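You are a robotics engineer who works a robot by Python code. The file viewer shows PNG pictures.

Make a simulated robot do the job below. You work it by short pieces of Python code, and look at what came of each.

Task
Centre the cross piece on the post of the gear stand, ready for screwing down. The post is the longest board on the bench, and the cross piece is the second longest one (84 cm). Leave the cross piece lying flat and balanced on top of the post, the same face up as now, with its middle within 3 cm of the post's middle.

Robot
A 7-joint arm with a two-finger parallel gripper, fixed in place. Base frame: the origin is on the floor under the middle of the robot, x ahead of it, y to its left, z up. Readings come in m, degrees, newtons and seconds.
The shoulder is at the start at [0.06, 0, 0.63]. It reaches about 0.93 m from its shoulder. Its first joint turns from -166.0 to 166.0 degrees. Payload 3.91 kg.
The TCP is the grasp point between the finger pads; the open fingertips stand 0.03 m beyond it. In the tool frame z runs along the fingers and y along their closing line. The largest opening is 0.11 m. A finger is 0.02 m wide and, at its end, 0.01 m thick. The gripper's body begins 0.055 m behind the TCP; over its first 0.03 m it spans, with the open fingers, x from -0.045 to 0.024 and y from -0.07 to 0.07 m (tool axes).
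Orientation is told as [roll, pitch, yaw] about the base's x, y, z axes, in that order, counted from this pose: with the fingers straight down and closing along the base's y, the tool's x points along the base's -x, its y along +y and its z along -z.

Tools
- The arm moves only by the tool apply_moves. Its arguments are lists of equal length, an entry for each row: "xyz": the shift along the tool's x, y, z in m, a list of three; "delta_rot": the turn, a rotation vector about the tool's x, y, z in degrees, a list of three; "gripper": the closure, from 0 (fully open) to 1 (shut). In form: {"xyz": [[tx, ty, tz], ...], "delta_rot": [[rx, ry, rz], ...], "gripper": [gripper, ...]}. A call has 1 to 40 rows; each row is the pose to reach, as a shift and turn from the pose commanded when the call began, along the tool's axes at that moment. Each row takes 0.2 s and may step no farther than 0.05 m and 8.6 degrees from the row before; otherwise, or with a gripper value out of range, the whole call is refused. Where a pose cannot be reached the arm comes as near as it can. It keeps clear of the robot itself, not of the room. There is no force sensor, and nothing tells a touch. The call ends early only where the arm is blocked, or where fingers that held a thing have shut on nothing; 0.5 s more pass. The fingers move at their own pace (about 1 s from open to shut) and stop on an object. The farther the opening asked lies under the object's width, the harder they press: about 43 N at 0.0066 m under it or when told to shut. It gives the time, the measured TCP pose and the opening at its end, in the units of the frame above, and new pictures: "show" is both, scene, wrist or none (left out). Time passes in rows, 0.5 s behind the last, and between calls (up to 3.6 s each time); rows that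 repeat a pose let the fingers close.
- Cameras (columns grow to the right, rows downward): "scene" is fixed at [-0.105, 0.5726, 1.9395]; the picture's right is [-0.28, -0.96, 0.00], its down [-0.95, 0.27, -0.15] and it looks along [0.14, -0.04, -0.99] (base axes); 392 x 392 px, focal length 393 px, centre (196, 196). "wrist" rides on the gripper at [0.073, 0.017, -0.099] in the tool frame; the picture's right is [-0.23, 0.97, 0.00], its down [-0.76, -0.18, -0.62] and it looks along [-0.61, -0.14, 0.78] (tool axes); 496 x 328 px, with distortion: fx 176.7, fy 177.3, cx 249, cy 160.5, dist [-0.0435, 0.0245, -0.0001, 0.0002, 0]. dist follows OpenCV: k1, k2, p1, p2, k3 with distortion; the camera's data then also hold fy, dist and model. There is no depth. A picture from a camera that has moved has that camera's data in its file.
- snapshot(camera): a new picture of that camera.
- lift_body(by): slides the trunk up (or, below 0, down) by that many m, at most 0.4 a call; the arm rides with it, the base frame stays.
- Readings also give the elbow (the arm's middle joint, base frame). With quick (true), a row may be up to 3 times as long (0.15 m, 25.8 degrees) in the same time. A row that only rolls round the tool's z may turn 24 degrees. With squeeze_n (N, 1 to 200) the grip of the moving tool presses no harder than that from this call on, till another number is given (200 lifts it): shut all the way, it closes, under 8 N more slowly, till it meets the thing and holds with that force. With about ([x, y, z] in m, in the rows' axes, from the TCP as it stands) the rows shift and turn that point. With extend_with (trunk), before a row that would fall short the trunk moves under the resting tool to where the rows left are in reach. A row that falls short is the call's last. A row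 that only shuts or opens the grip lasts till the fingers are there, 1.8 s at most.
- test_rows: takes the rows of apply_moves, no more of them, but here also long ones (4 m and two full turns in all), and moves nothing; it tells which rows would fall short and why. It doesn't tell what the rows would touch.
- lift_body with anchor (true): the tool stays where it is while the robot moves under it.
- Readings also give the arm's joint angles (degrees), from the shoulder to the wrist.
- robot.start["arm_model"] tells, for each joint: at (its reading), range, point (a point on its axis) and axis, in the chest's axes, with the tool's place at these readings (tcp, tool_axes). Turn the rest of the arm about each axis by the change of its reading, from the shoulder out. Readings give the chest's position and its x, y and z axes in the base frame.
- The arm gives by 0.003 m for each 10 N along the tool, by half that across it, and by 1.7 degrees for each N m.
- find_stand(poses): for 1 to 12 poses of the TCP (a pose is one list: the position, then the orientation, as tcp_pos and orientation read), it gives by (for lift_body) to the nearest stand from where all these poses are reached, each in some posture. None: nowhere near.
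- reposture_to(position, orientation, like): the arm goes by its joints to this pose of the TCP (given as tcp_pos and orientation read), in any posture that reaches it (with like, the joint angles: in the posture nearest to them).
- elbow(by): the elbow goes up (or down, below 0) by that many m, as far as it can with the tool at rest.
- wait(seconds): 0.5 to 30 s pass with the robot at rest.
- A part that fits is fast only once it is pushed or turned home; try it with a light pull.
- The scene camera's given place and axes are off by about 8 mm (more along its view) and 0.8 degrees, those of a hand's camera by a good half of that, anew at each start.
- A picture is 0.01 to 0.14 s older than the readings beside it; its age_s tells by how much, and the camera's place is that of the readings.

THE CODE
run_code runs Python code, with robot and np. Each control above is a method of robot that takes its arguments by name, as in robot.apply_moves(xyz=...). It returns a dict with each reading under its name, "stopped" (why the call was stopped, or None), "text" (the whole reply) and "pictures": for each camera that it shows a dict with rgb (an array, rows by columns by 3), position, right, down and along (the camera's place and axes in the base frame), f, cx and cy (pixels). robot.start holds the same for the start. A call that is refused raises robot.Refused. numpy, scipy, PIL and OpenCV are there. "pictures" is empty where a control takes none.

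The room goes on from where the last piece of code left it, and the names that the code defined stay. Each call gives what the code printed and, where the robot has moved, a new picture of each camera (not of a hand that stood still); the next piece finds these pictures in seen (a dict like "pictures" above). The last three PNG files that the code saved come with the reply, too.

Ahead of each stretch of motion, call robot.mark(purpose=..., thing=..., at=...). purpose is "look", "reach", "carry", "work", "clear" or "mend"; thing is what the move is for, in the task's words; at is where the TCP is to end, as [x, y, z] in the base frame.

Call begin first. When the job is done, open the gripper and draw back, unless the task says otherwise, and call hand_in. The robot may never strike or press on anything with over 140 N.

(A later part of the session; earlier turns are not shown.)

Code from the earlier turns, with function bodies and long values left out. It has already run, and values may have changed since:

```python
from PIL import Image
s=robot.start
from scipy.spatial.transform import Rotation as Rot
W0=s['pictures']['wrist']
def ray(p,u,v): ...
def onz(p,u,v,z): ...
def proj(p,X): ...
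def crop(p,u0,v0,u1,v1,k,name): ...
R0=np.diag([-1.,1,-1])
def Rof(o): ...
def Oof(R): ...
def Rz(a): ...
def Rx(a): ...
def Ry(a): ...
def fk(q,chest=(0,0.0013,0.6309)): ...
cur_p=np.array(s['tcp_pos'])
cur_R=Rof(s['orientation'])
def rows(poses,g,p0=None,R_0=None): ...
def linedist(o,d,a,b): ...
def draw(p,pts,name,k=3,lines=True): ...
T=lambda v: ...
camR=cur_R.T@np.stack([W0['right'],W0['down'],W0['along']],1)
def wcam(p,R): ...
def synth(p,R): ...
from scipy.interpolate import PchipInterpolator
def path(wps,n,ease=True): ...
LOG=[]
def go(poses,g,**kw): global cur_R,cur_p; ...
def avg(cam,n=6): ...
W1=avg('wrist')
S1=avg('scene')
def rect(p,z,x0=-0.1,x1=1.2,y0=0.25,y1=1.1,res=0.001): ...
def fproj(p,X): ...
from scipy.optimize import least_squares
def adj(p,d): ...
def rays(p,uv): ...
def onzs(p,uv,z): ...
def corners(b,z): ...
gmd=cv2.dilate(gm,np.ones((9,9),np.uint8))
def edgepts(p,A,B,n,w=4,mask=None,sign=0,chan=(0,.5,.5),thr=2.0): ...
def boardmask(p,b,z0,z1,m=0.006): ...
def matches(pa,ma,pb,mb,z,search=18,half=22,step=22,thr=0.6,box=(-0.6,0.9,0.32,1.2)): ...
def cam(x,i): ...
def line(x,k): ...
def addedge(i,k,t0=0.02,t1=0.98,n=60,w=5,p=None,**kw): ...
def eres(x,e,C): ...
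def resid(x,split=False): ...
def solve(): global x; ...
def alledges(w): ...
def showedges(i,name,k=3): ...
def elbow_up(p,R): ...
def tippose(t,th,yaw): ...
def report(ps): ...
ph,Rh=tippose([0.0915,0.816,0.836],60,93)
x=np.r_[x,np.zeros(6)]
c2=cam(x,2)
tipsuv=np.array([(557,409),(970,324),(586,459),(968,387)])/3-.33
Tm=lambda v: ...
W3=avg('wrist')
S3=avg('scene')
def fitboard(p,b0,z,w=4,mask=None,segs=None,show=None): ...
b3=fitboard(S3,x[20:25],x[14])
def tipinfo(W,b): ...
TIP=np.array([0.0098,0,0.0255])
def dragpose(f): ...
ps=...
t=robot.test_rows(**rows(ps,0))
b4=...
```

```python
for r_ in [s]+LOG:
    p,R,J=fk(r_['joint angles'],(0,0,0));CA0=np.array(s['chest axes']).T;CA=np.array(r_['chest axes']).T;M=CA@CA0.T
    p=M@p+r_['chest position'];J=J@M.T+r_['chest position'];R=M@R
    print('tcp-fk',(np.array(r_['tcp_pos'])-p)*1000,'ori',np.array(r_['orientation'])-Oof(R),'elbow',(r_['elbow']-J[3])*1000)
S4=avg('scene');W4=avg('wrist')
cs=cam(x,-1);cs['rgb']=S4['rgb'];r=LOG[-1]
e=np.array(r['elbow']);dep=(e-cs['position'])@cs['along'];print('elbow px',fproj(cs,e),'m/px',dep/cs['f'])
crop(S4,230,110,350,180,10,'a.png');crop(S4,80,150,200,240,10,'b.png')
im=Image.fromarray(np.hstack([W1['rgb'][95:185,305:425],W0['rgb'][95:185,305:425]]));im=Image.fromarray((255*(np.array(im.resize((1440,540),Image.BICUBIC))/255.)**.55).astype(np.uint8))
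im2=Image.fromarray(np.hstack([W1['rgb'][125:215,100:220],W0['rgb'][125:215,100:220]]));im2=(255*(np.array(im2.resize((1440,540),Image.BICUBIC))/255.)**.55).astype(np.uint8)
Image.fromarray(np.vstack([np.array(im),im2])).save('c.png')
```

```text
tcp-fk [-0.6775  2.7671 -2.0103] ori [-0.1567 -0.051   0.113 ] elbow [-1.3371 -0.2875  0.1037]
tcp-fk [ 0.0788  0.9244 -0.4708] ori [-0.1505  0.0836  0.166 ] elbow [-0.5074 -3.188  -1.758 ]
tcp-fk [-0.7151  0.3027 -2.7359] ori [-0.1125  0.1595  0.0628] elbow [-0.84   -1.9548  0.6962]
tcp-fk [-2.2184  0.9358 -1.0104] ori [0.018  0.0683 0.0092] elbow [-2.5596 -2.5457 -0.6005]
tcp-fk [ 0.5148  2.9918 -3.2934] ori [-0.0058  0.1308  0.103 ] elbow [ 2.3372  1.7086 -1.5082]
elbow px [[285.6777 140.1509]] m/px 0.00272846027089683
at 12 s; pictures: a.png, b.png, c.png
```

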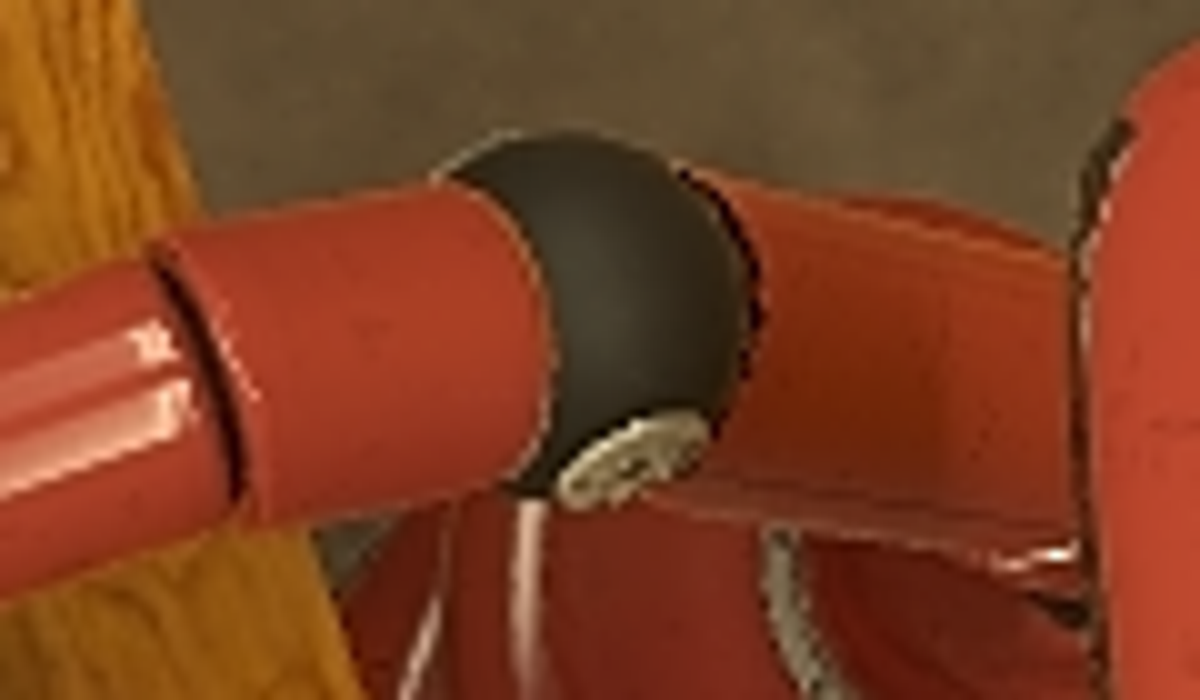

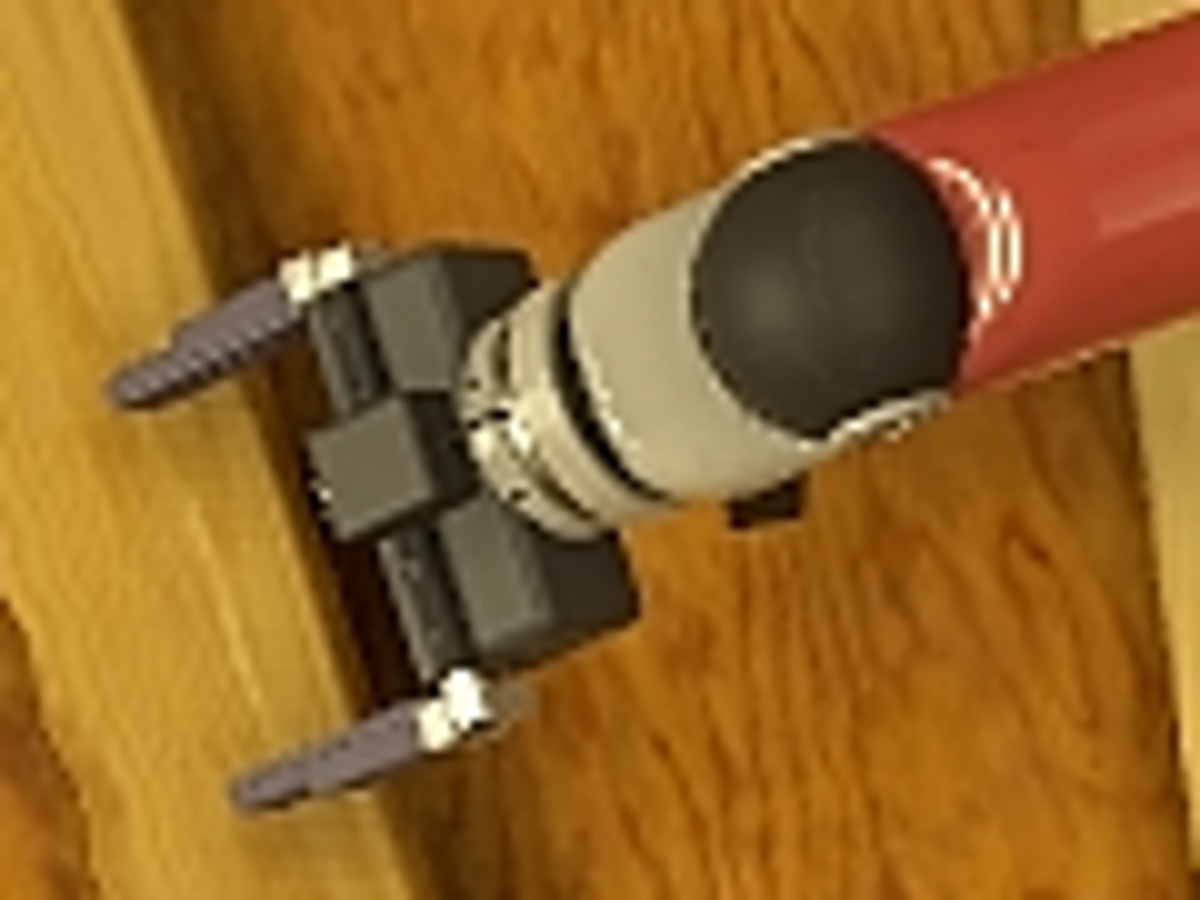

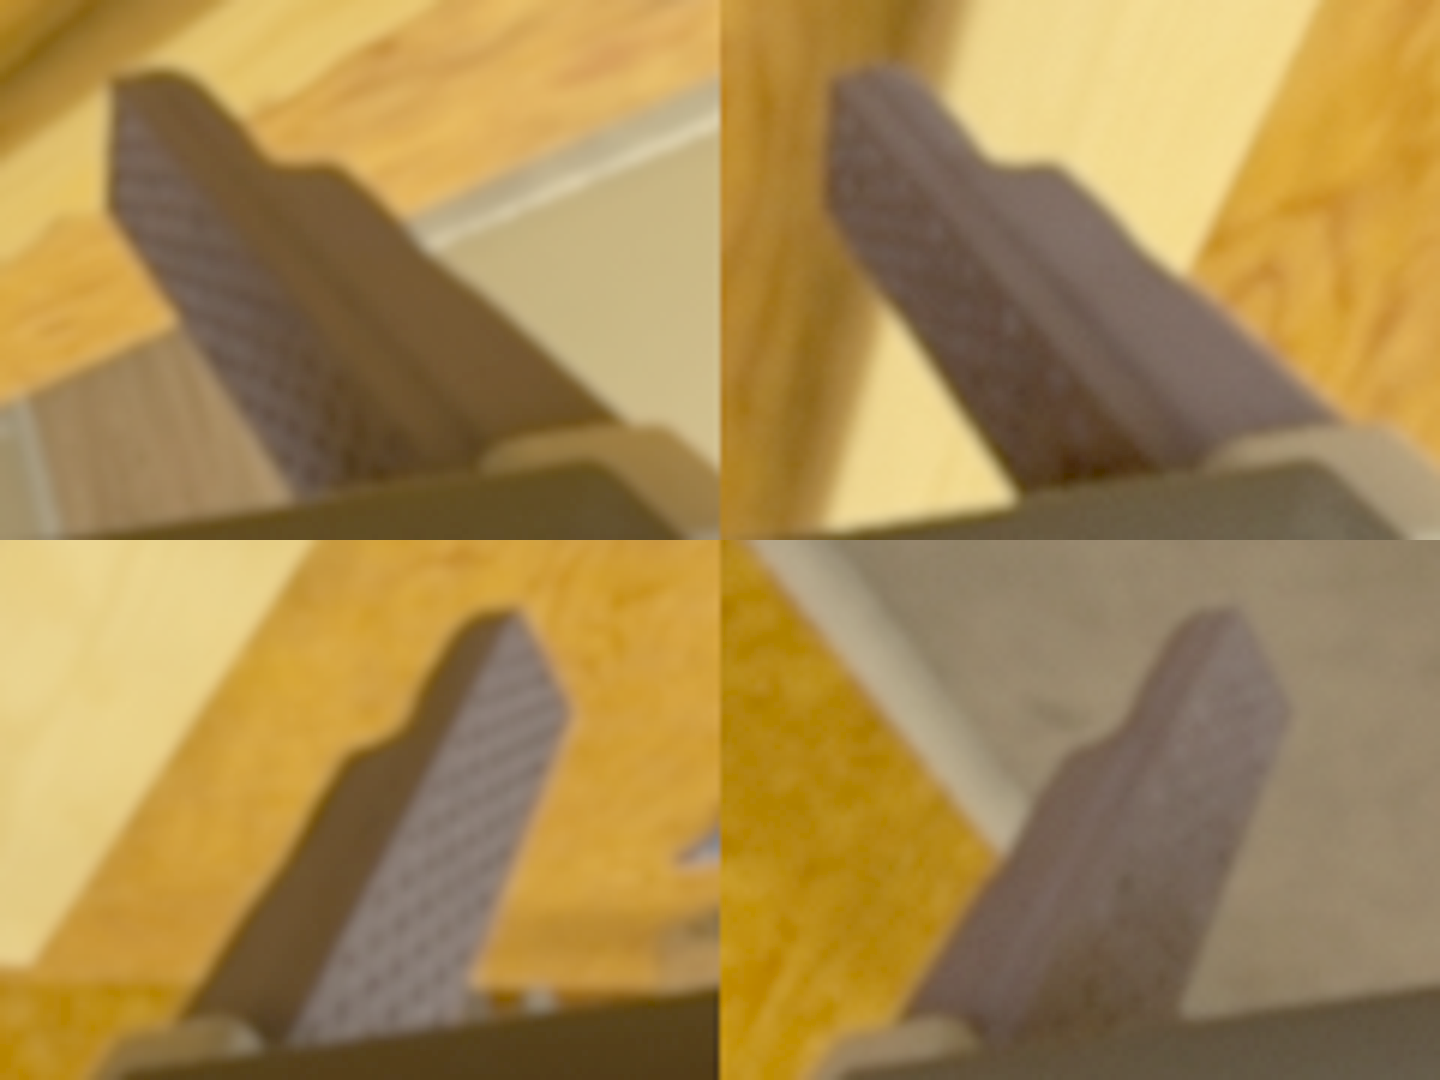

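```python
def Rh3(psi,th,phi): return Rz(psi)@Rx(th)@Rz(phi)@R0
WD=0.032;GD=1-WD/0.11
PAD=np.array([0,-WD/2,0.0265])
def handpts(p,R,w):
    P=[[a,sg*(w/2+b),z] for sg in(1,-1) for a in(-.01,.01) for b,z in((0,.029),(.01,.029),(.017,.01),(0,0),(.018,-.03))]
    P+=[[a,sg*max(.054,w/2+.016),-.055] for sg in(1,-1) for a in(-.024,.024)]+[[-.045,b,-.055] for b in(-.02,.02)]
    P+=[[.08+a,.019+b,-.108+c] for a in(-.013,.013) for b in(-.013,.013) for c in(-.013,.013)]
    return np.array(P)@R.T+p
def boxd(P,b,z0,z1):
    q=(P[:,:2]-b[:2])@Rz(np.degrees(b[2]))[:2,:2];d=np.c_[abs(q)-[b[3]/2,b[4]/2],abs(P[:,2]-(z0+z1)/2)-(z1-z0)/2]
    return (np.linalg.norm(np.maximum(d,0),axis=1)+np.minimum(d.max(1),0))
def report2(ps,gs,b):
    for (p,R),g in zip(ps,gs):
        w,e,D=elbow_up(p,R);H=handpts(p,R,0.11*(1-g))
        print(p,'D %.3f'%D,'eb',None if e is None else round(float(np.hypot(max(0,0.316-e[1]),e[2]-0.779)),3),'cross %.3f post %.3f bench %.3f'%(boxd(H,b,.779,.8165).min(),boxd(H,x[15:20],.779,.815).min(),H[:,2].min()-.779))
Rt=Rh3(3.07,47,180);yn=b4[1]-b4[4]/2
pt=np.array([0.0922,yn+0.015,0.8255])-Rt@PAD;print(pt,yn)
key=np.array([[0,*cur_p,2.15,59.3,90,0],[2,.093,.785,.850,2.2,59,91,.2],[4,.093,.773,.872,2.4,57,102,.55],[7,.093,.762,.878,2.6,53,126,GD],[10,.093,.760,.872,2.8,50,150,GD],[13,.093,.761,.858,3,47.8,173,GD],[15,.093,.763,.843,3.07,47,180,GD],[17,*pt,3.07,47,180,GD]])
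K=PchipInterpolator(key[:,0],key[:,1:])(np.arange(1,18));ps=[(k[:3],Rh3(*k[3:6])) for k in K];gs=K[:,6]
report2(ps,np.r_[0,0,0,gs[:-3]],b4)
t=robot.test_rows(**rows(ps,gs));print(t['text'])
```

```text
[0.0938 0.7657 0.8319] 0.780961400865079
[0.093  0.7867 0.8387] D 0.686 eb 0.127 cross -0.001 post 0.096 bench 0.028
[0.093 0.785 0.85 ] D 0.691 eb 0.126 cross 0.009 post 0.096 bench 0.040
[0.093  0.7797 0.8629] D 0.695 eb 0.127 cross 0.018 post 0.094 bench 0.053
[0.093 0.773 0.872] D 0.697 eb 0.129 cross 0.021 post 0.093 bench 0.058
[0.093  0.7683 0.8751] D 0.699 eb 0.13 cross 0.020 post 0.093 bench 0.057
[0.093  0.7643 0.8772] D 0.702 eb 0.128 cross 0.022 post 0.096 bench 0.058
[0.093 0.762 0.878] D 0.704 eb 0.125 cross 0.025 post 0.102 bench 0.059
[0.093  0.761  0.8771] D 0.707 eb 0.121 cross 0.025 post 0.109 bench 0.058
[0.093  0.7603 0.8748] D 0.708 eb 0.117 cross 0.024 post 0.118 bench 0.056
[0.093 0.76  0.872] D 0.710 eb 0.114 cross 0.023 post 0.127 bench 0.053
[0.093  0.7601 0.8684] D 0.711 eb 0.11 cross 0.021 post 0.138 bench 0.049
[0.093  0.7605 0.8636] D 0.711 eb 0.107 cross 0.018 post 0.150 bench 0.045
[0.093 0.761 0.858] D 0.711 eb 0.106 cross 0.014 post 0.152 bench 0.039
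[0.093  0.7618 0.8506] D 0.709 eb 0.106 cross 0.009 post 0.150 bench 0.033
[0.093 0.763 0.843] D 0.707 eb 0.107 cross 0.008 post 0.149 bench 0.025
[0.0933 0.7643 0.837 ] D 0.706 eb 0.108 cross 0.006 post 0.150 bench 0.019
[0.0938 0.7657 0.8319] D 0.704 eb 0.108 cross 0.005 post 0.151 bench 0.014
every row is in reach
at 12 s; pictures: scene, wrist
```

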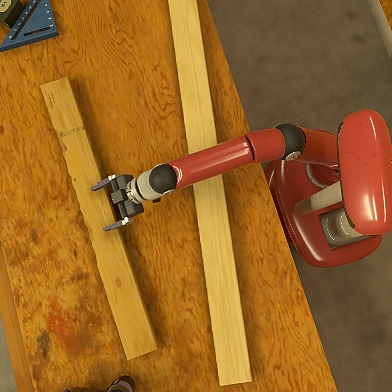

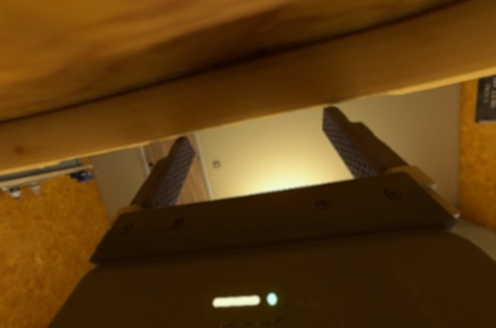

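```python
robot.mark(purpose='mend',thing='cross piece',at=pt.tolist())
r=go(ps,gs)
W5=avg('wrist');S5=avg('scene');c5=adj(W5,x[6:12])
b5=fitboard(S5,b4,x[14],show='b.png')
C=corners(b5,x[14]);Cb=corners(b5,x[12])
seg=lambda A,B:np.linspace(A+(B-A)*.1,A+(B-A)*.6,20)
pm,Rm=np.array(r['tcp_pos']),Rof(r['orientation']);w=r['opening']
draw(c5,[seg(C[0],C[1]),seg(C[3],C[2]),seg(Cb[0],Cb[1])]+[[pm+Rm@[a,sg*w/2,.0265] for a in(-.01,.01)] for sg in(1,-1)],'a.png')
crop(W5,180,60,340,200,7,'c.png');print(pm+Rm@[0,-w/2,.0265],pm+Rm@[0,w/2,.0265])
```

```text
time_s: 16.1
tcp_pos: [0.0938, 0.7651, 0.8342]
orientation: [-47.2, 0.0, -177.1]
opening: 0.0321
joint angles: [-73.0, 44.1, 36.6, 40.4, -28.0, 53.3, -85.9]
elbow: [0.1214, 0.277, 0.8792]
joints allow a turn about the tool's z of: [280.0, -90.0]
trunk travel left (down, up): [-0.185, 0.005]
chest position: [-0.0002, 0.0031, 0.6315]
chest axes: [[1.0, 0.0, -0.0001], [0.0, 1.0, -0.0049], [0.0001, 0.0049, 1.0]]
cmd [0.0938 0.7657 0.8319] [ -47.      0.   -176.93]
fit [0.091  0.8238] 3.08 med res mm 0.25 [60, 12, 12, 10, 10]
[0.0923 0.7954 0.828 ] [0.0934 0.7736 0.8044]
at 16 s; pictures: scene, wrist, b.png, a.png, c.png
```

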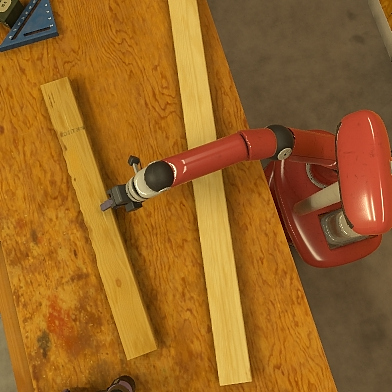

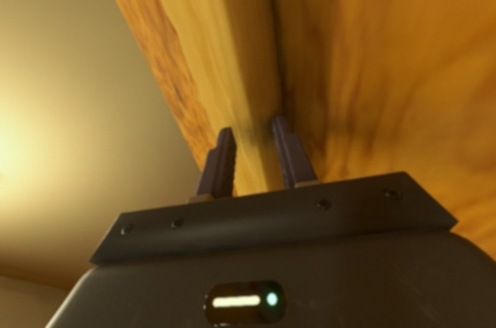

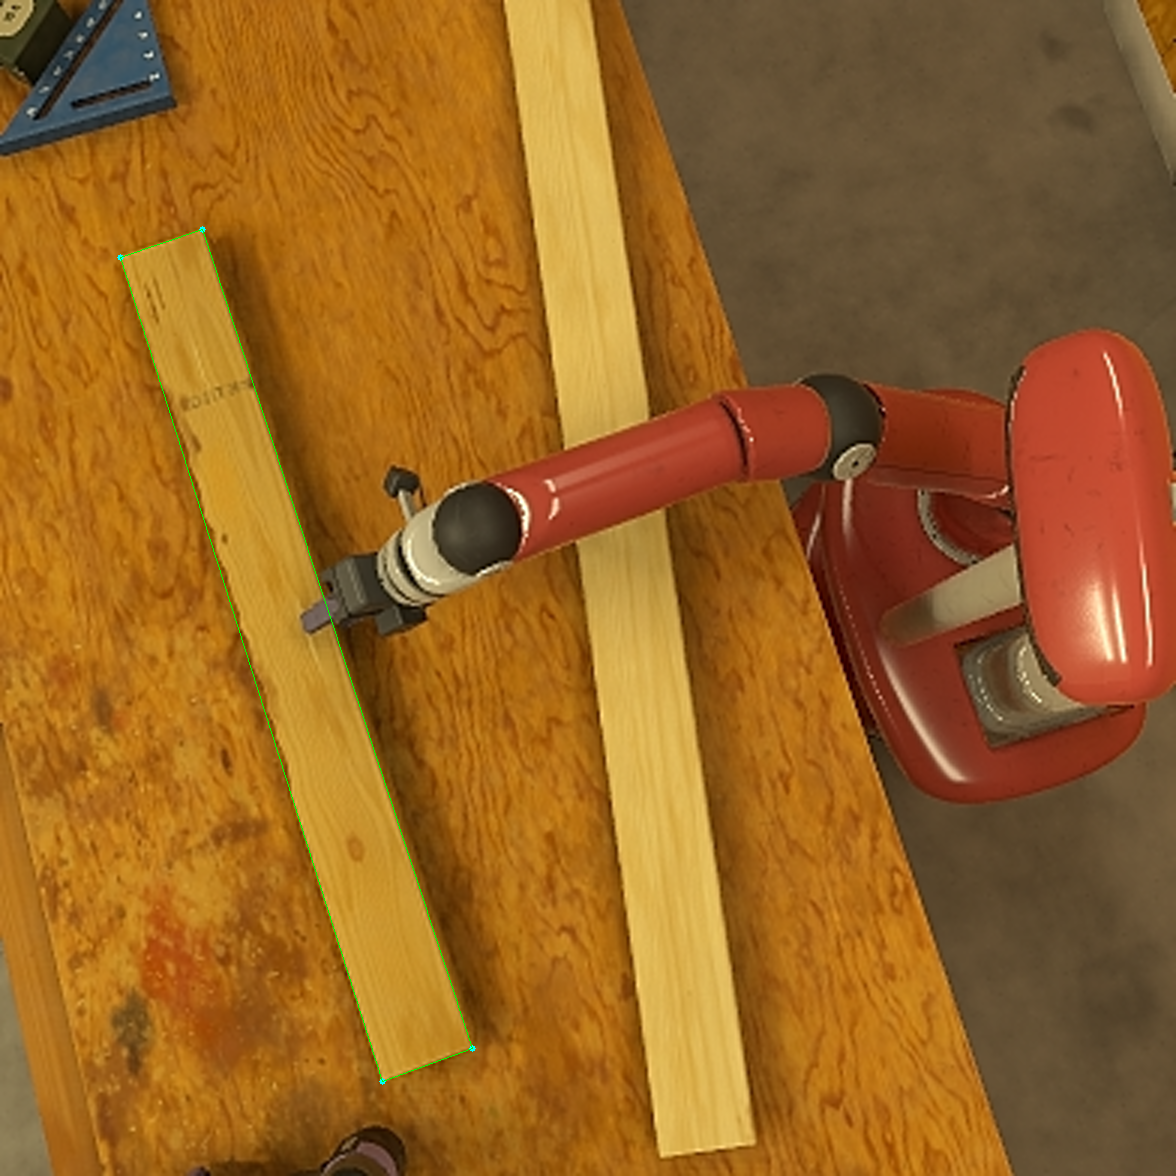

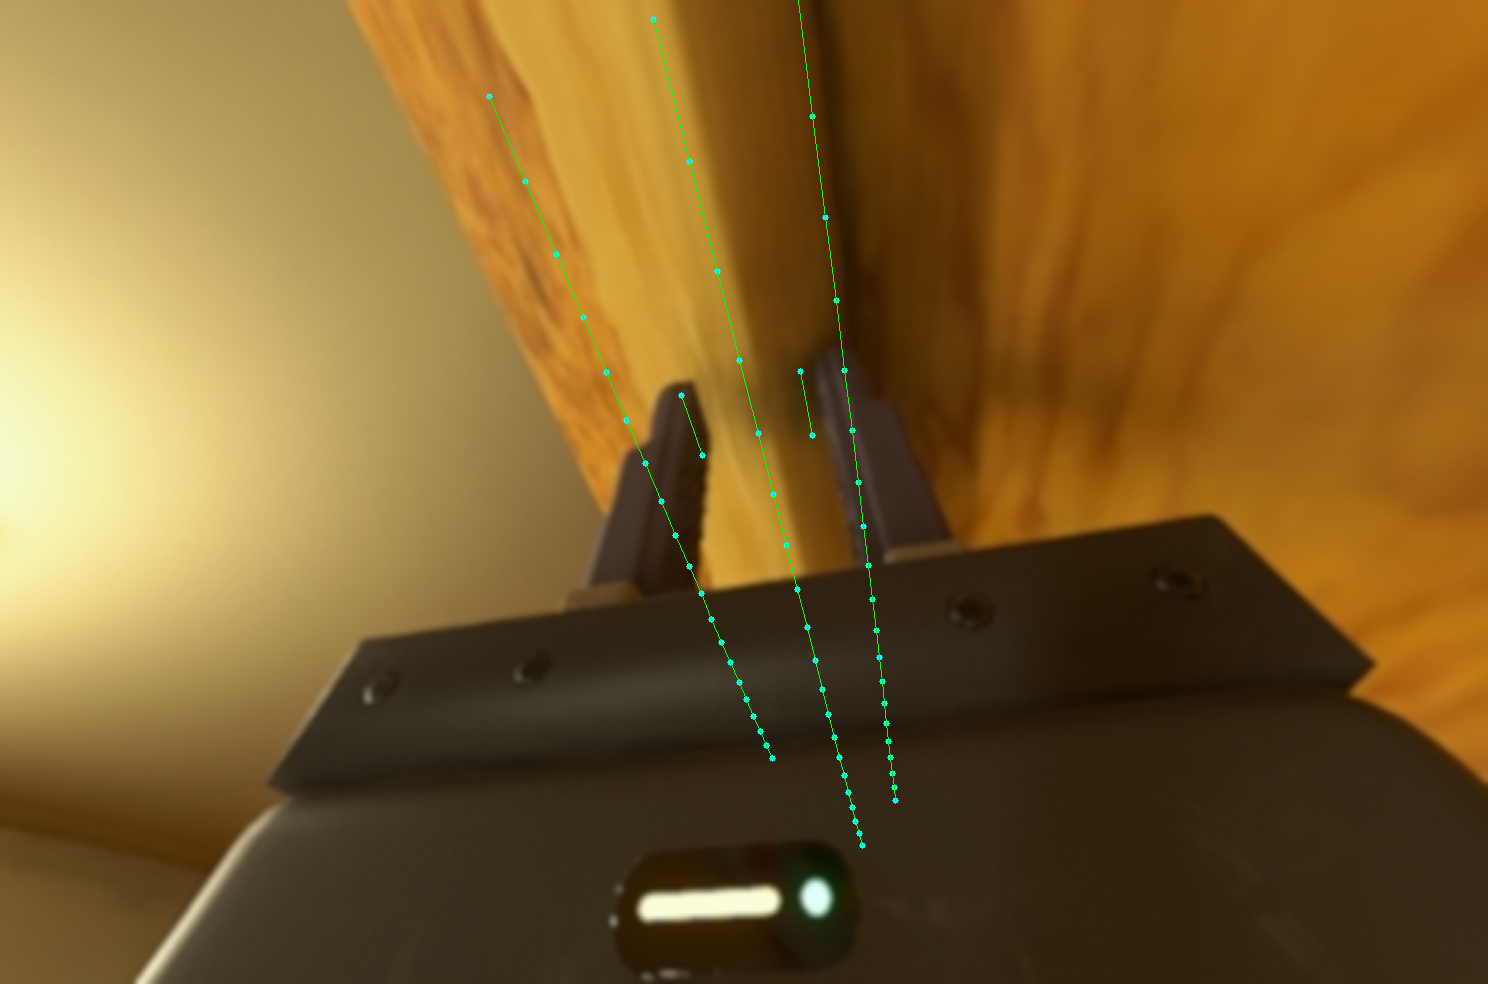

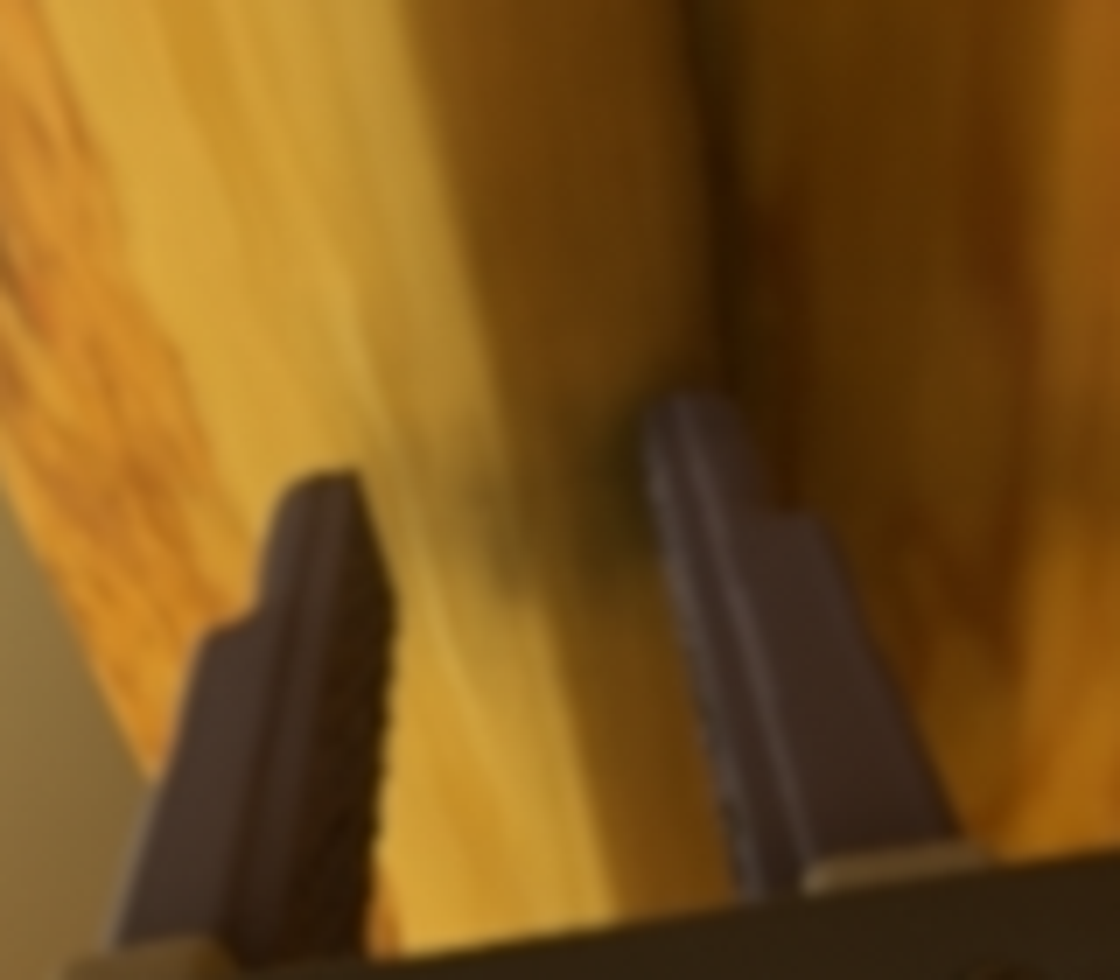

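```python
WD=0.0288;GD=1-WD/0.11;PAD=np.array([0,-WD/2,0.0265])
def dragpose(f):
    R=Rh3(3.07-12.2*f,np.interp(f,[0,.15,.5,1],[47,47,39,39]),180)
    return np.array([0.0922+f*(0.106-0.0922),0.799+f*(0.5725-0.799),0.805])-R@PAD,R
ps=[(np.array([0.0922,y,z])-Rt@PAD,Rt) for y,z in((.797,.821),(.799,.815),(.7995,.809),(.7995,.805))]+[dragpose(f) for f in(.012,.04,.075)]
t=robot.test_rows(**rows(ps,GD));print(t['text'])
robot.mark(purpose='work',thing='cross piece',at=ps[-1][0].tolist())
r=go(ps,GD)
W6=avg('wrist',3);S6=avg('scene',3)
b6=fitboard(S6,b5-[0,.006,0,0,0],x[14],show='b.png');crop(W6,180,60,340,200,7,'c.png')
```

```text
every row is in reach
time_s: 17.8
tcp_pos: [0.0945, 0.7511, 0.8254]
orientation: [-49.2, -0.2, -177.9]
opening: 0.0302
joint angles: [-69.5, 39.6, 36.4, 51.7, -27.7, 45.3, -82.6]
elbow: [0.1308, 0.252, 0.9014]
joints allow a turn about the tool's z of: [280.0, -100.0]
trunk travel left (down, up): [-0.185, 0.005]
chest position: [-0.0009, 0.0015, 0.6294]
chest axes: [[1.0, 0.0001, 0.0004], [-0.0001, 1.0, -0.0015], [-0.0004, 0.0015, 1.0]]
cmd [0.0943 0.7528 0.8125] [ -47.       0.    -177.845]
fit [0.0909 0.8248] 3.12 med res mm 0.22 [60, 12, 12, 10, 10]
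at 18 s; pictures: scene, wrist, b.png, c.png
```

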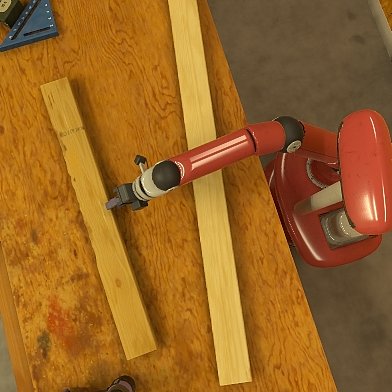

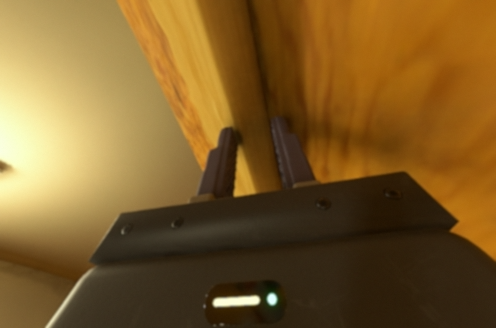

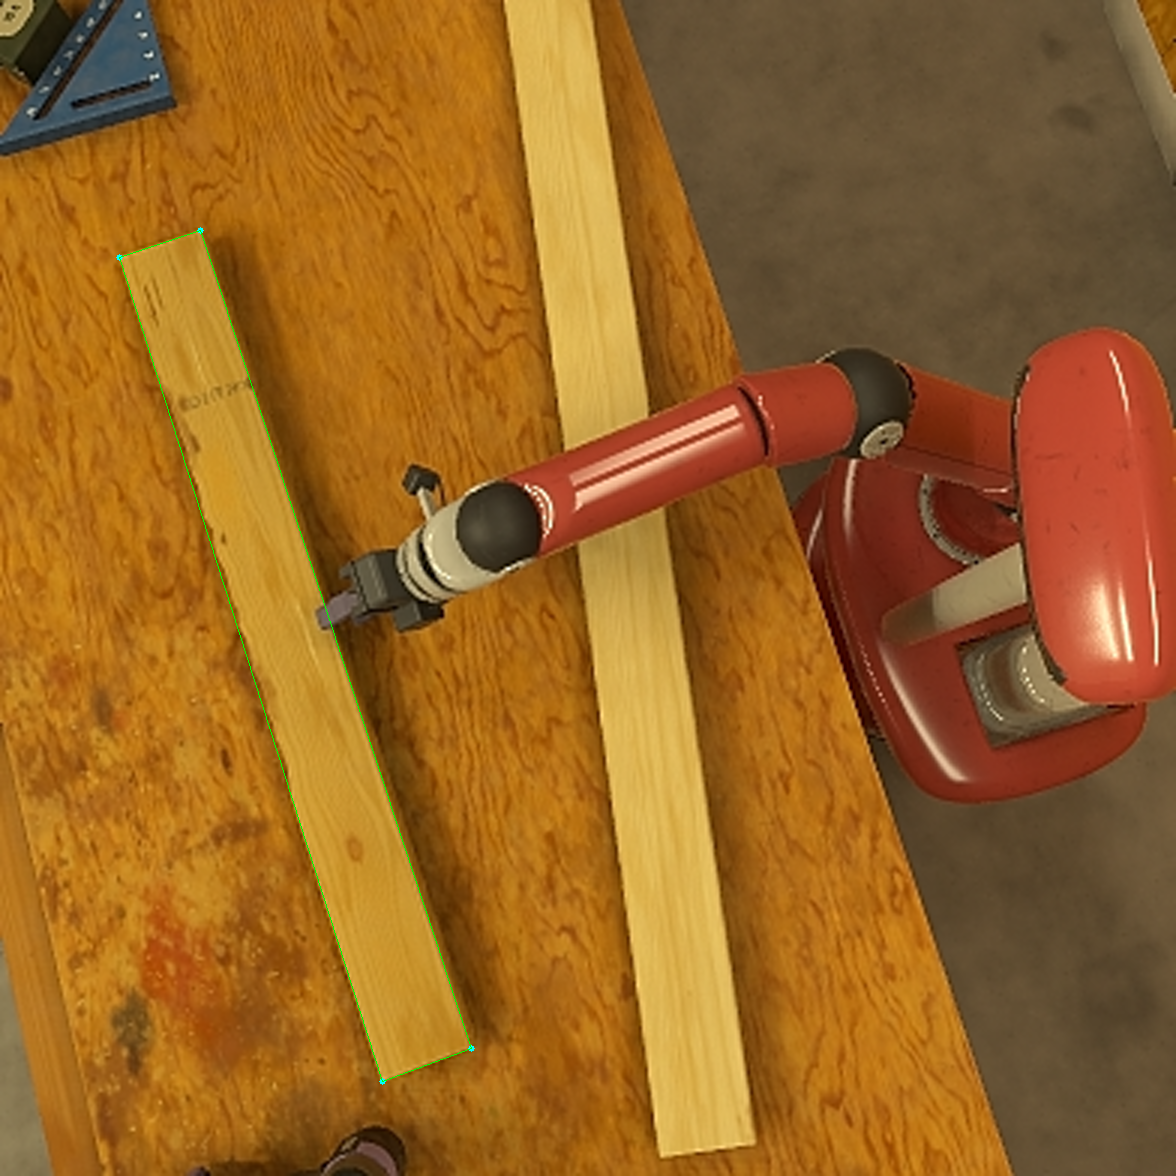

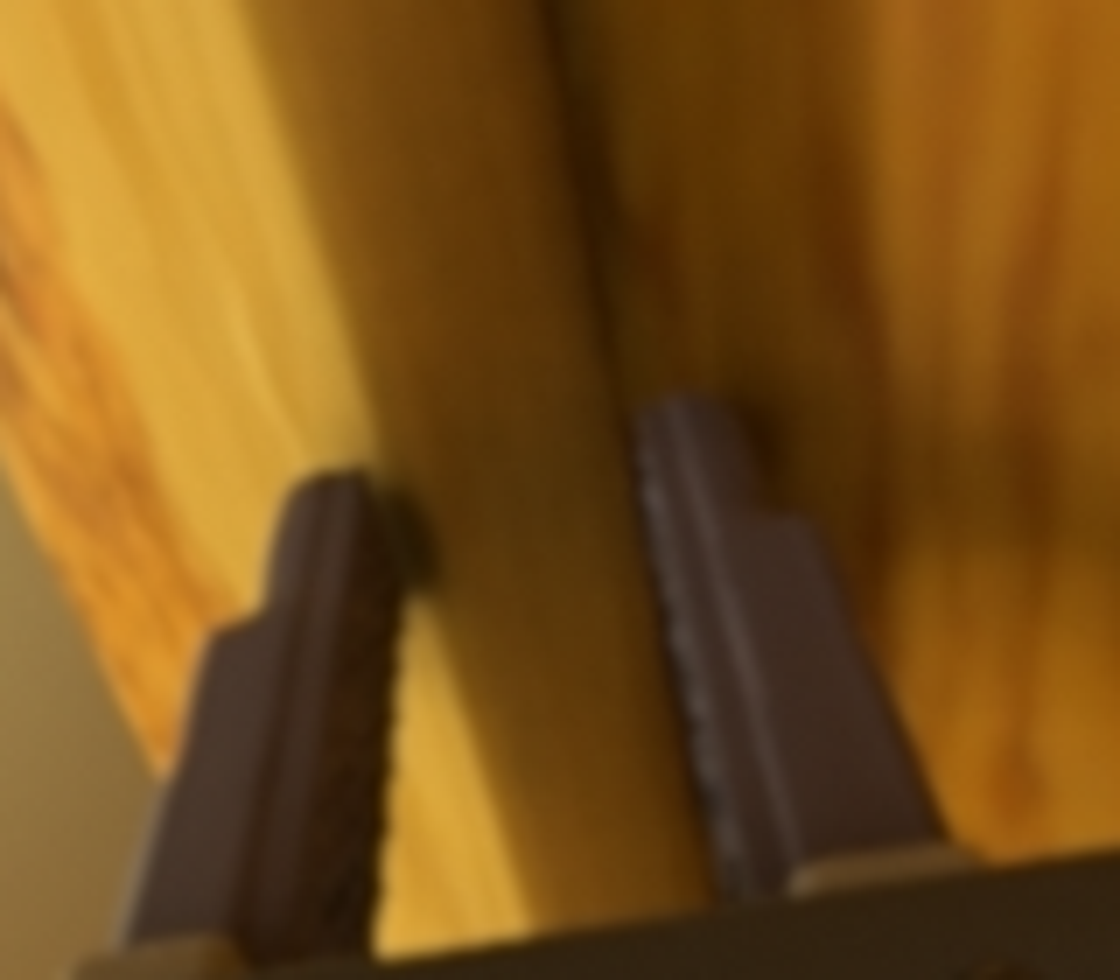

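```python
BIAS=np.array([0.0006,-0.0011,0.0023])
cs=cam(x,-1)
obs=[(s,(866,400)),(LOG[0],(702,511)),(LOG[4],(401,484)),(LOG[5],(419,481))]
f=lambda v:np.concatenate([fproj(cs,np.array(r_['tcp_pos'])+Rof(r_['orientation'])@v)[0]-(np.array(uv)/3-.33) for r_,uv in obs])
o=least_squares(f,[.08,.019,-.108]);print('camera cube centre',o.x,o.fun);CC=o.x
CUBE=np.array([CC+camR@[a,b,c] for a in(-.0125,.0125) for b in(-.0125,.0125) for c in(-.0125,.0125)])
# rail corners from the hand picture (on plane z=-0.055)
ct=adj(dict(W0,position=np.array([.073,.017,-.099]),right=camR[:,0],down=camR[:,1],along=camR[:,2]),x[6:12])
print('rail front corners',onzs(ct,np.array([(362,640),(1215,514)])/3,-0.055))
for uv in[(268,780),(1376,662),(290,800),(1350,692)]:
    d=rays(ct,np.array(uv)/3)[0];print(ct['position']+d*(0.024-ct['position'][0])/d[0])
SH=np.array([0.06,0.003,0.6355])
def armclear(p,R):
    w,e,D=elbow_up(p,R)
    if e is None:return D,None,-1,-1
    U=np.linspace(SH,e,60);u=np.hypot(np.maximum(0,0.316-U[:,1]),np.maximum(0,U[:,2]-0.78)).min()-0.05
    return D,e,u,boxd(np.linspace(e,w,60),x[15:20],.779,.815).min()-0.044
def hookpose(E,psi,al,rho,w,de):
    R=Rh3(psi,90-al,90-rho);return np.array(E)-R@[0.01,-(w/2+0.009),0.03-de],R
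E0=np.array([0.133,0.870,0.817])
for al in(14,16,18):
  for rho,w in((12,.11),(15,.08),(18,.07),(18,.055),(22,.07)):
    p,R=hookpose(E0,1,al,rho,w,0.009);D,e,u,fo=armclear(p,R)
    print(al,rho,w,'D %.3f upper %.3f fore %.3f cam %.3f rail %.4f'%(D,u,fo,(CUBE@R.T+p)[:,2].min()-.78,(p+R@[.024,-.052,-.055])[2]-.817),e)
Image.fromarray(np.vstack([rect(dict(cs,rgb=S1['rgb']),.817,-.2,.4,.76,.9,.0005),rect(cam(x,1),.817,-.2,.4,.76,.9,.0005),rect(cam(x,2),.817,-.2,.4,.76,.9,.0005)])).save('a.png')
```

```text
camera cube centre [ 0.0815  0.0189 -0.1128] [-1.3298 -0.2333 -0.0066 -1.1515 -0.6338 -0.934   0.2009 -0.5344]
rail front corners [[ 0.0231 -0.0523 -0.055 ]
 [ 0.0223  0.0582 -0.055 ]]
[ 0.024  -0.0513 -0.0738]
[ 0.024   0.0568 -0.0746]
[ 0.024  -0.0466 -0.0763]
[ 0.024   0.0532 -0.0768]
14 12 0.11 D 0.702 upper 0.013 fore 0.010 cam -0.002 rail 0.0075 [0.0676 0.31   0.8531]
14 15 0.08 D 0.702 upper 0.012 fore 0.009 cam -0.001 rail 0.0045 [0.0751 0.3104 0.8521]
14 18 0.07 D 0.703 upper 0.011 fore 0.008 cam 0.002 rail 0.0031 [0.0779 0.3111 0.8509]
14 18 0.055 D 0.702 upper 0.012 fore 0.008 cam -0.000 rail 0.0008 [0.0813 0.3106 0.8514]
14 22 0.07 D 0.705 upper 0.009 fore 0.008 cam 0.008 rail 0.0029 [0.0788 0.3125 0.849 ]
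16 12 0.11 D 0.707 upper 0.006 fore 0.008 cam 0.003 rail 0.0102 [0.0677 0.3148 0.8462]
16 15 0.08 D 0.708 upper 0.005 fore 0.007 cam 0.004 rail 0.0072 [0.0752 0.3153 0.8451]
16 18 0.07 D 0.708 upper 0.003 fore 0.006 cam 0.007 rail 0.0058 [0.0781 0.3161 0.8436]
16 18 0.055 D 0.708 upper 0.004 fore 0.005 cam 0.005 rail 0.0035 [0.0815 0.3153 0.8445]
16 22 0.07 D 0.710 upper 0.000 fore 0.005 cam 0.013 rail 0.0056 [0.079  0.3178 0.8409]
18 12 0.11 D 0.713 upper -0.005 fore 0.003 cam 0.009 rail 0.0128 [0.0678 0.321  0.8367]
18 15 0.08 D 0.713 upper -0.006 fore 0.002 cam 0.010 rail 0.0099 [0.0754 0.3215 0.8356]
18 18 0.07 D 0.714 upper -0.008 fore 0.001 cam 0.012 rail 0.0085 [0.0784 0.3226 0.8335]
18 18 0.055 D 0.713 upper -0.006 fore 0.001 cam 0.010 rail 0.0063 [0.0818 0.3214 0.8351]
18 22 0.07 D 0.716 upper -0.012 fore -0.002 cam 0.018 rail 0.0083 [0.0793 0.325  0.8295]
at 18 s; pictures: a.png
```

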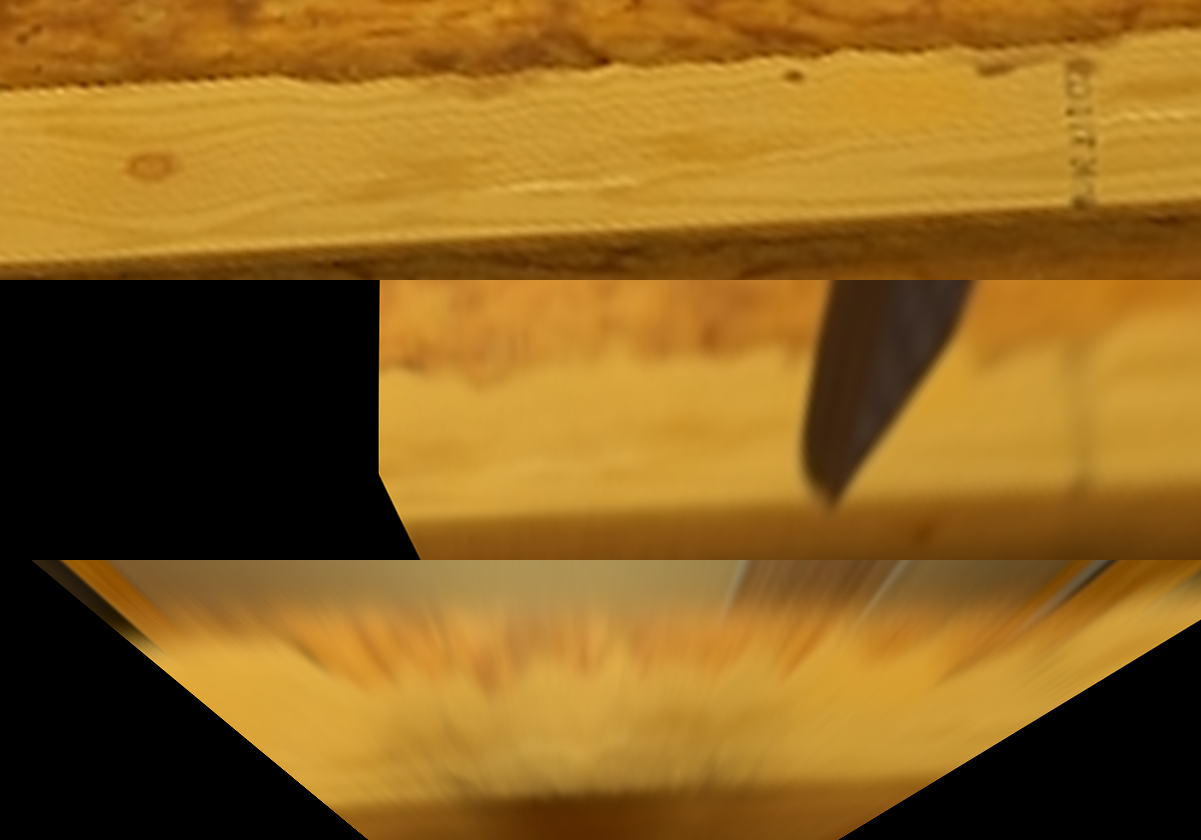

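```python
SH=np.array([0.06,0.0015,0.6355])
def armclear(p,R,e=None):
    w,e2,D=elbow_up(p,R);e=e2 if e is None else np.array(e)
    if e is None:return D,None,-1,-1
    def off(a,b,l,o):
        u=(b-a)/np.linalg.norm(b-a);n=np.array([0,0,1.])-u[2]*u;return a+u*l+n/np.linalg.norm(n)*o
    U=np.linspace(off(SH,e,.112,.011),e,60);u=np.hypot(np.maximum(0,0.316-U[:,1]),np.maximum(0,U[:,2]-0.78)).min()-0.049
    j5=off(e,w,.114,.025)
    return D,e,u,boxd(np.r_[np.linspace(e,j5,30),np.linspace(j5,w,40)],x[15:20],.779,.815).min()-0.044
def handclear(p,R,w,b):
    H=handpts(p,R,w)[:-8];Q=CUBE@R.T+p
    return 'fing %.4f body %.4f cam-bench %.3f post %.3f'%(boxd(H[:20],b,.78,.817).min(),min(boxd(H[20:],b,.78,.817).min(),boxd(Q,b,.78,.817).min()),min(Q[:,2].min(),H[:,2].min())-.78,boxd(np.r_[H,Q],x[15:20],.78,.815).min())
def report3(ps,gs,b):
    for (p,R),g in zip(ps,gs):
        D,e,u,fo=armclear(p+BIAS,R);print(p,'D %.3f upper %.3f fore %.3f'%(D,u,fo),handclear(p+BIAS,R,.11*(1-g),b))
E0=np.array([0.114,0.869,0.817])
for al in(16,17,18,19):
  for rho,w in((16,.045),(18,.045),(18,.055)):
    p,R=hookpose(E0,3.1,al,rho,w,0.008);D,e,u,fo=armclear(p,R)
    print(al,rho,w,'D %.3f upper %.3f fore %.3f cam %.3f rail %.4f'%(D,u,fo,(CUBE@R.T+p)[:,2].min()-.78,(p+R@[.024,-.053,-.055])[2]-.817),e,p)
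WH=0.05;GH=1-WH/.11
pp_,Rp=hookpose([0.116,0.815,0.838],3.1,21,17,WH,0.008);pp_=pp_-BIAS
key=np.array([[0,*cur_p,2.155,47,180,GD],[2,.094,.752,.836,2.2,47.5,178,GD],[4,.094,.753,.857,2.4,50,166,GH],[7,.093,.759,.869,2.6,54.5,142,GH],[10,.092,.767,.871,2.8,59,118,GH],[13,.091,.777,.867,3,64,94,GH],[15,.09,.786,.861,3.1,67.3,79,GH],[17,*pp_,3.1,69,73,GH]])
K=PchipInterpolator(key[:,0],key[:,1:])(np.arange(1,18));ps=[(k[:3],Rh3(*k[3:6])) for k in K];gs=K[:,6]
report3(ps,gs,b6);print([round(np.degrees(Rot.from_matrix(a[1].T@b[1]).magnitude()),1) for a,b in zip(ps,ps[1:])])
t=robot.test_rows(**rows(ps,gs));print(t['text'])
```

```text
16 16 0.045 D 0.705 upper 0.012 fore 0.032 cam 0.001 rail 0.0026 [0.078  0.3107 0.8493] [0.0874 0.8514 0.8407]
16 18 0.045 D 0.705 upper 0.011 fore 0.031 cam 0.004 rail 0.0020 [0.0783 0.3113 0.8485] [0.088  0.8517 0.8416]
16 18 0.055 D 0.706 upper 0.011 fore 0.032 cam 0.005 rail 0.0035 [0.0761 0.3116 0.8482] [0.0833 0.8519 0.843 ]
17 16 0.045 D 0.707 upper 0.008 fore 0.031 cam 0.004 rail 0.0040 [0.0781 0.3133 0.8456] [0.0874 0.8518 0.8409]
17 18 0.045 D 0.708 upper 0.007 fore 0.030 cam 0.006 rail 0.0034 [0.0784 0.3139 0.8446] [0.088  0.8522 0.8418]
17 18 0.055 D 0.709 upper 0.007 fore 0.031 cam 0.008 rail 0.0049 [0.0762 0.3143 0.8443] [0.0832 0.8524 0.8433]
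18 16 0.045 D 0.710 upper 0.004 fore 0.029 cam 0.007 rail 0.0054 [0.0782 0.3162 0.8413] [0.0873 0.8523 0.8412]
18 18 0.045 D 0.711 upper 0.002 fore 0.029 cam 0.009 rail 0.0048 [0.0785 0.3169 0.8401] [0.088  0.8526 0.8421]
18 18 0.055 D 0.711 upper 0.002 fore 0.029 cam 0.010 rail 0.0063 [0.0762 0.3174 0.8396] [0.0832 0.8528 0.8436]
19 16 0.045 D 0.713 upper -0.002 fore 0.027 cam 0.009 rail 0.0067 [0.0783 0.3195 0.8361] [0.0873 0.8527 0.8415]
19 18 0.045 D 0.714 upper -0.004 fore 0.026 cam 0.012 rail 0.0062 [0.0786 0.3203 0.8347] [0.088  0.853  0.8424]
19 18 0.055 D 0.714 upper -0.004 fore 0.026 cam 0.013 rail 0.0077 [0.0763 0.3209 0.834 ] [0.0832 0.8533 0.8438]
[0.0941 0.7522 0.8246] D 0.686 upper 0.084 fore 0.098 fing 0.0007 body 0.0842 cam-bench 0.009 post 0.136
[0.094 0.752 0.836] D 0.690 upper 0.083 fore 0.103 fing 0.0121 body 0.0933 cam-bench 0.020 post 0.137
[0.094  0.7523 0.8478] D 0.693 upper 0.083 fore 0.108 fing 0.0211 body 0.1000 cam-bench 0.028 post 0.141
[0.094 0.753 0.857] D 0.693 upper 0.085 fore 0.112 fing 0.0229 body 0.1049 cam-bench 0.033 post 0.134
[0.0938 0.7544 0.8625] D 0.692 upper 0.088 fore 0.114 fing 0.0231 body 0.1083 cam-bench 0.038 post 0.124
[0.0934 0.7566 0.8667] D 0.691 upper 0.089 fore 0.114 fing 0.0233 body 0.1075 cam-bench 0.043 post 0.115
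[0.093 0.759 0.869] D 0.689 upper 0.091 fore 0.114 fing 0.0223 body 0.1058 cam-bench 0.047 post 0.106
[0.0927 0.7614 0.87  ] D 0.687 upper 0.093 fore 0.113 fing 0.0199 body 0.1044 cam-bench 0.050 post 0.099
[0.0923 0.7641 0.8707] D 0.685 upper 0.094 fore 0.112 fing 0.0190 body 0.1019 cam-bench 0.053 post 0.094
[0.092 0.767 0.871] D 0.683 upper 0.095 fore 0.110 fing 0.0201 body 0.0978 cam-bench 0.057 post 0.091
[0.0917 0.77   0.8704] D 0.680 upper 0.096 fore 0.107 fing 0.0229 body 0.0935 cam-bench 0.060 post 0.090
[0.0914 0.7733 0.8689] D 0.677 upper 0.097 fore 0.103 fing 0.0257 body 0.0891 cam-bench 0.055 post 0.090
[0.091 0.777 0.867] D 0.675 upper 0.097 fore 0.099 fing 0.0284 body 0.0849 cam-bench 0.048 post 0.093
[0.0906 0.7811 0.8635] D 0.671 upper 0.097 fore 0.092 fing 0.0254 body 0.0784 cam-bench 0.041 post 0.096
[0.09  0.786 0.861] D 0.670 upper 0.094 fore 0.086 fing 0.0199 body 0.0708 cam-bench 0.038 post 0.100
[0.0887 0.7926 0.8611] D 0.673 upper 0.088 fore 0.082 fing 0.0184 body 0.0639 cam-bench 0.037 post 0.105
[0.0866 0.801  0.8618] D 0.679 upper 0.079 fore 0.080 fing 0.0182 body 0.0562 cam-bench 0.038 post 0.113
[np.float64(1.5), np.float64(4.8), np.float64(7.3), np.float64(7.6), np.float64(8.4), np.float64(8.4), np.float64(8.1), np.float64(8.1), np.float64(8.1), np.float64(8.2), np.float64(8.2), np.float64(8.0), np.float64(8.5), np.float64(6.8), np.float64(4.0), np.float64(2.2)]
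every row is in reach
at 18 s; pictures: scene, wrist
```

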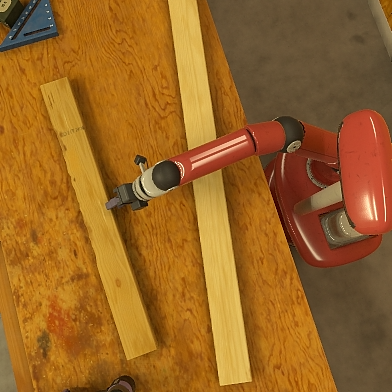

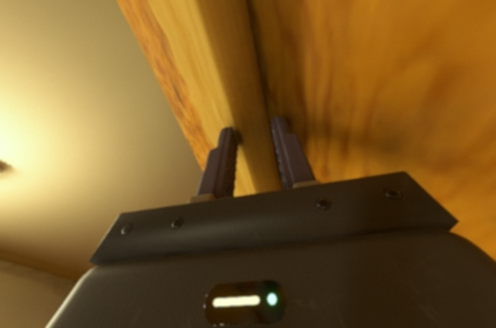

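```python
robot.mark(purpose='mend',thing='cross piece',at=pp_.tolist())
r=go(ps,gs);rA=r
rB=robot.lift_body(by=0.005);print(rB['text'])
rC=robot.elbow(by=0.03);print(rC['text'])
W7=avg('wrist',3);S7=avg('scene',3)
b7=fitboard(S7,b6,x[14],show='b.png');crop(W7,0,0,496,328,3,'a.png')
```

```text
time_s: 18.6
tcp_pos: [0.0948, 0.7512, 0.8338]
orientation: [-47.4, -1.1, -178.7]
opening: 0.0287
joint angles: [-70.7, 40.4, 36.4, 47.3, -27.1, 50.0, -82.7]
elbow: [0.1257, 0.2588, 0.8959]
joints allow a turn about the tool's z of: [280.0, -100.0]
trunk travel left (down, up): [-0.185, 0.005]
chest position: [-0.0002, 0.0023, 0.6301]
chest axes: [[1.0, 0.0, -0.0001], [0.0, 1.0, -0.0048], [0.0001, 0.0048, 1.0]]
stopped in row 2: the held thing left the tool; the commanded pose is now the measured one
STOPPED stopped in row 2: the held thing left the tool; the commanded pose is now the measured one
cmd [0.0943 0.7528 0.8125] [ -47.       0.    -177.845]
time_s: 19.3
tcp_pos: [0.0953, 0.7515, 0.8392]
orientation: [-47.4, -1.1, -178.7]
opening: 0.0287
joint angles: [-70.7, 40.6, 36.7, 47.0, -27.5, 50.3, -82.5]
elbow: [0.1267, 0.2605, 0.8964]
trunk travel left (down, up): [-0.19, 0.0]
chest position: [0.0011, 0.0027, 0.6356]
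chest axes: [[1.0, 0.0, -0.0001], [0.0, 1.0, -0.0048], [0.0001, 0.0048, 1.0]]
time_s: 20.0
tcp_pos: [0.093, 0.7519, 0.8393]
orientation: [-47.4, -1.1, -178.7]
opening: 0.0287
joint angles: [-75.2, 38.7, 24.9, 47.4, -16.3, 48.7, -87.1]
elbow: [0.1115, 0.2565, 0.9032]
out of reach, approached as far as the arm can: row 1
trunk travel left (down, up): [-0.19, 0.0]
chest position: [0.0009, 0.0027, 0.6358]
chest axes: [[1.0, 0.0, 0.0002], [0.0, 1.0, -0.0047], [-0.0002, 0.0047, 1.0]]
fit [0.0909 0.8248] 3.12 med res mm 0.21 [60, 12, 12, 10, 10]
at 20 s; pictures: scene, wrist, b.png, a.png
```

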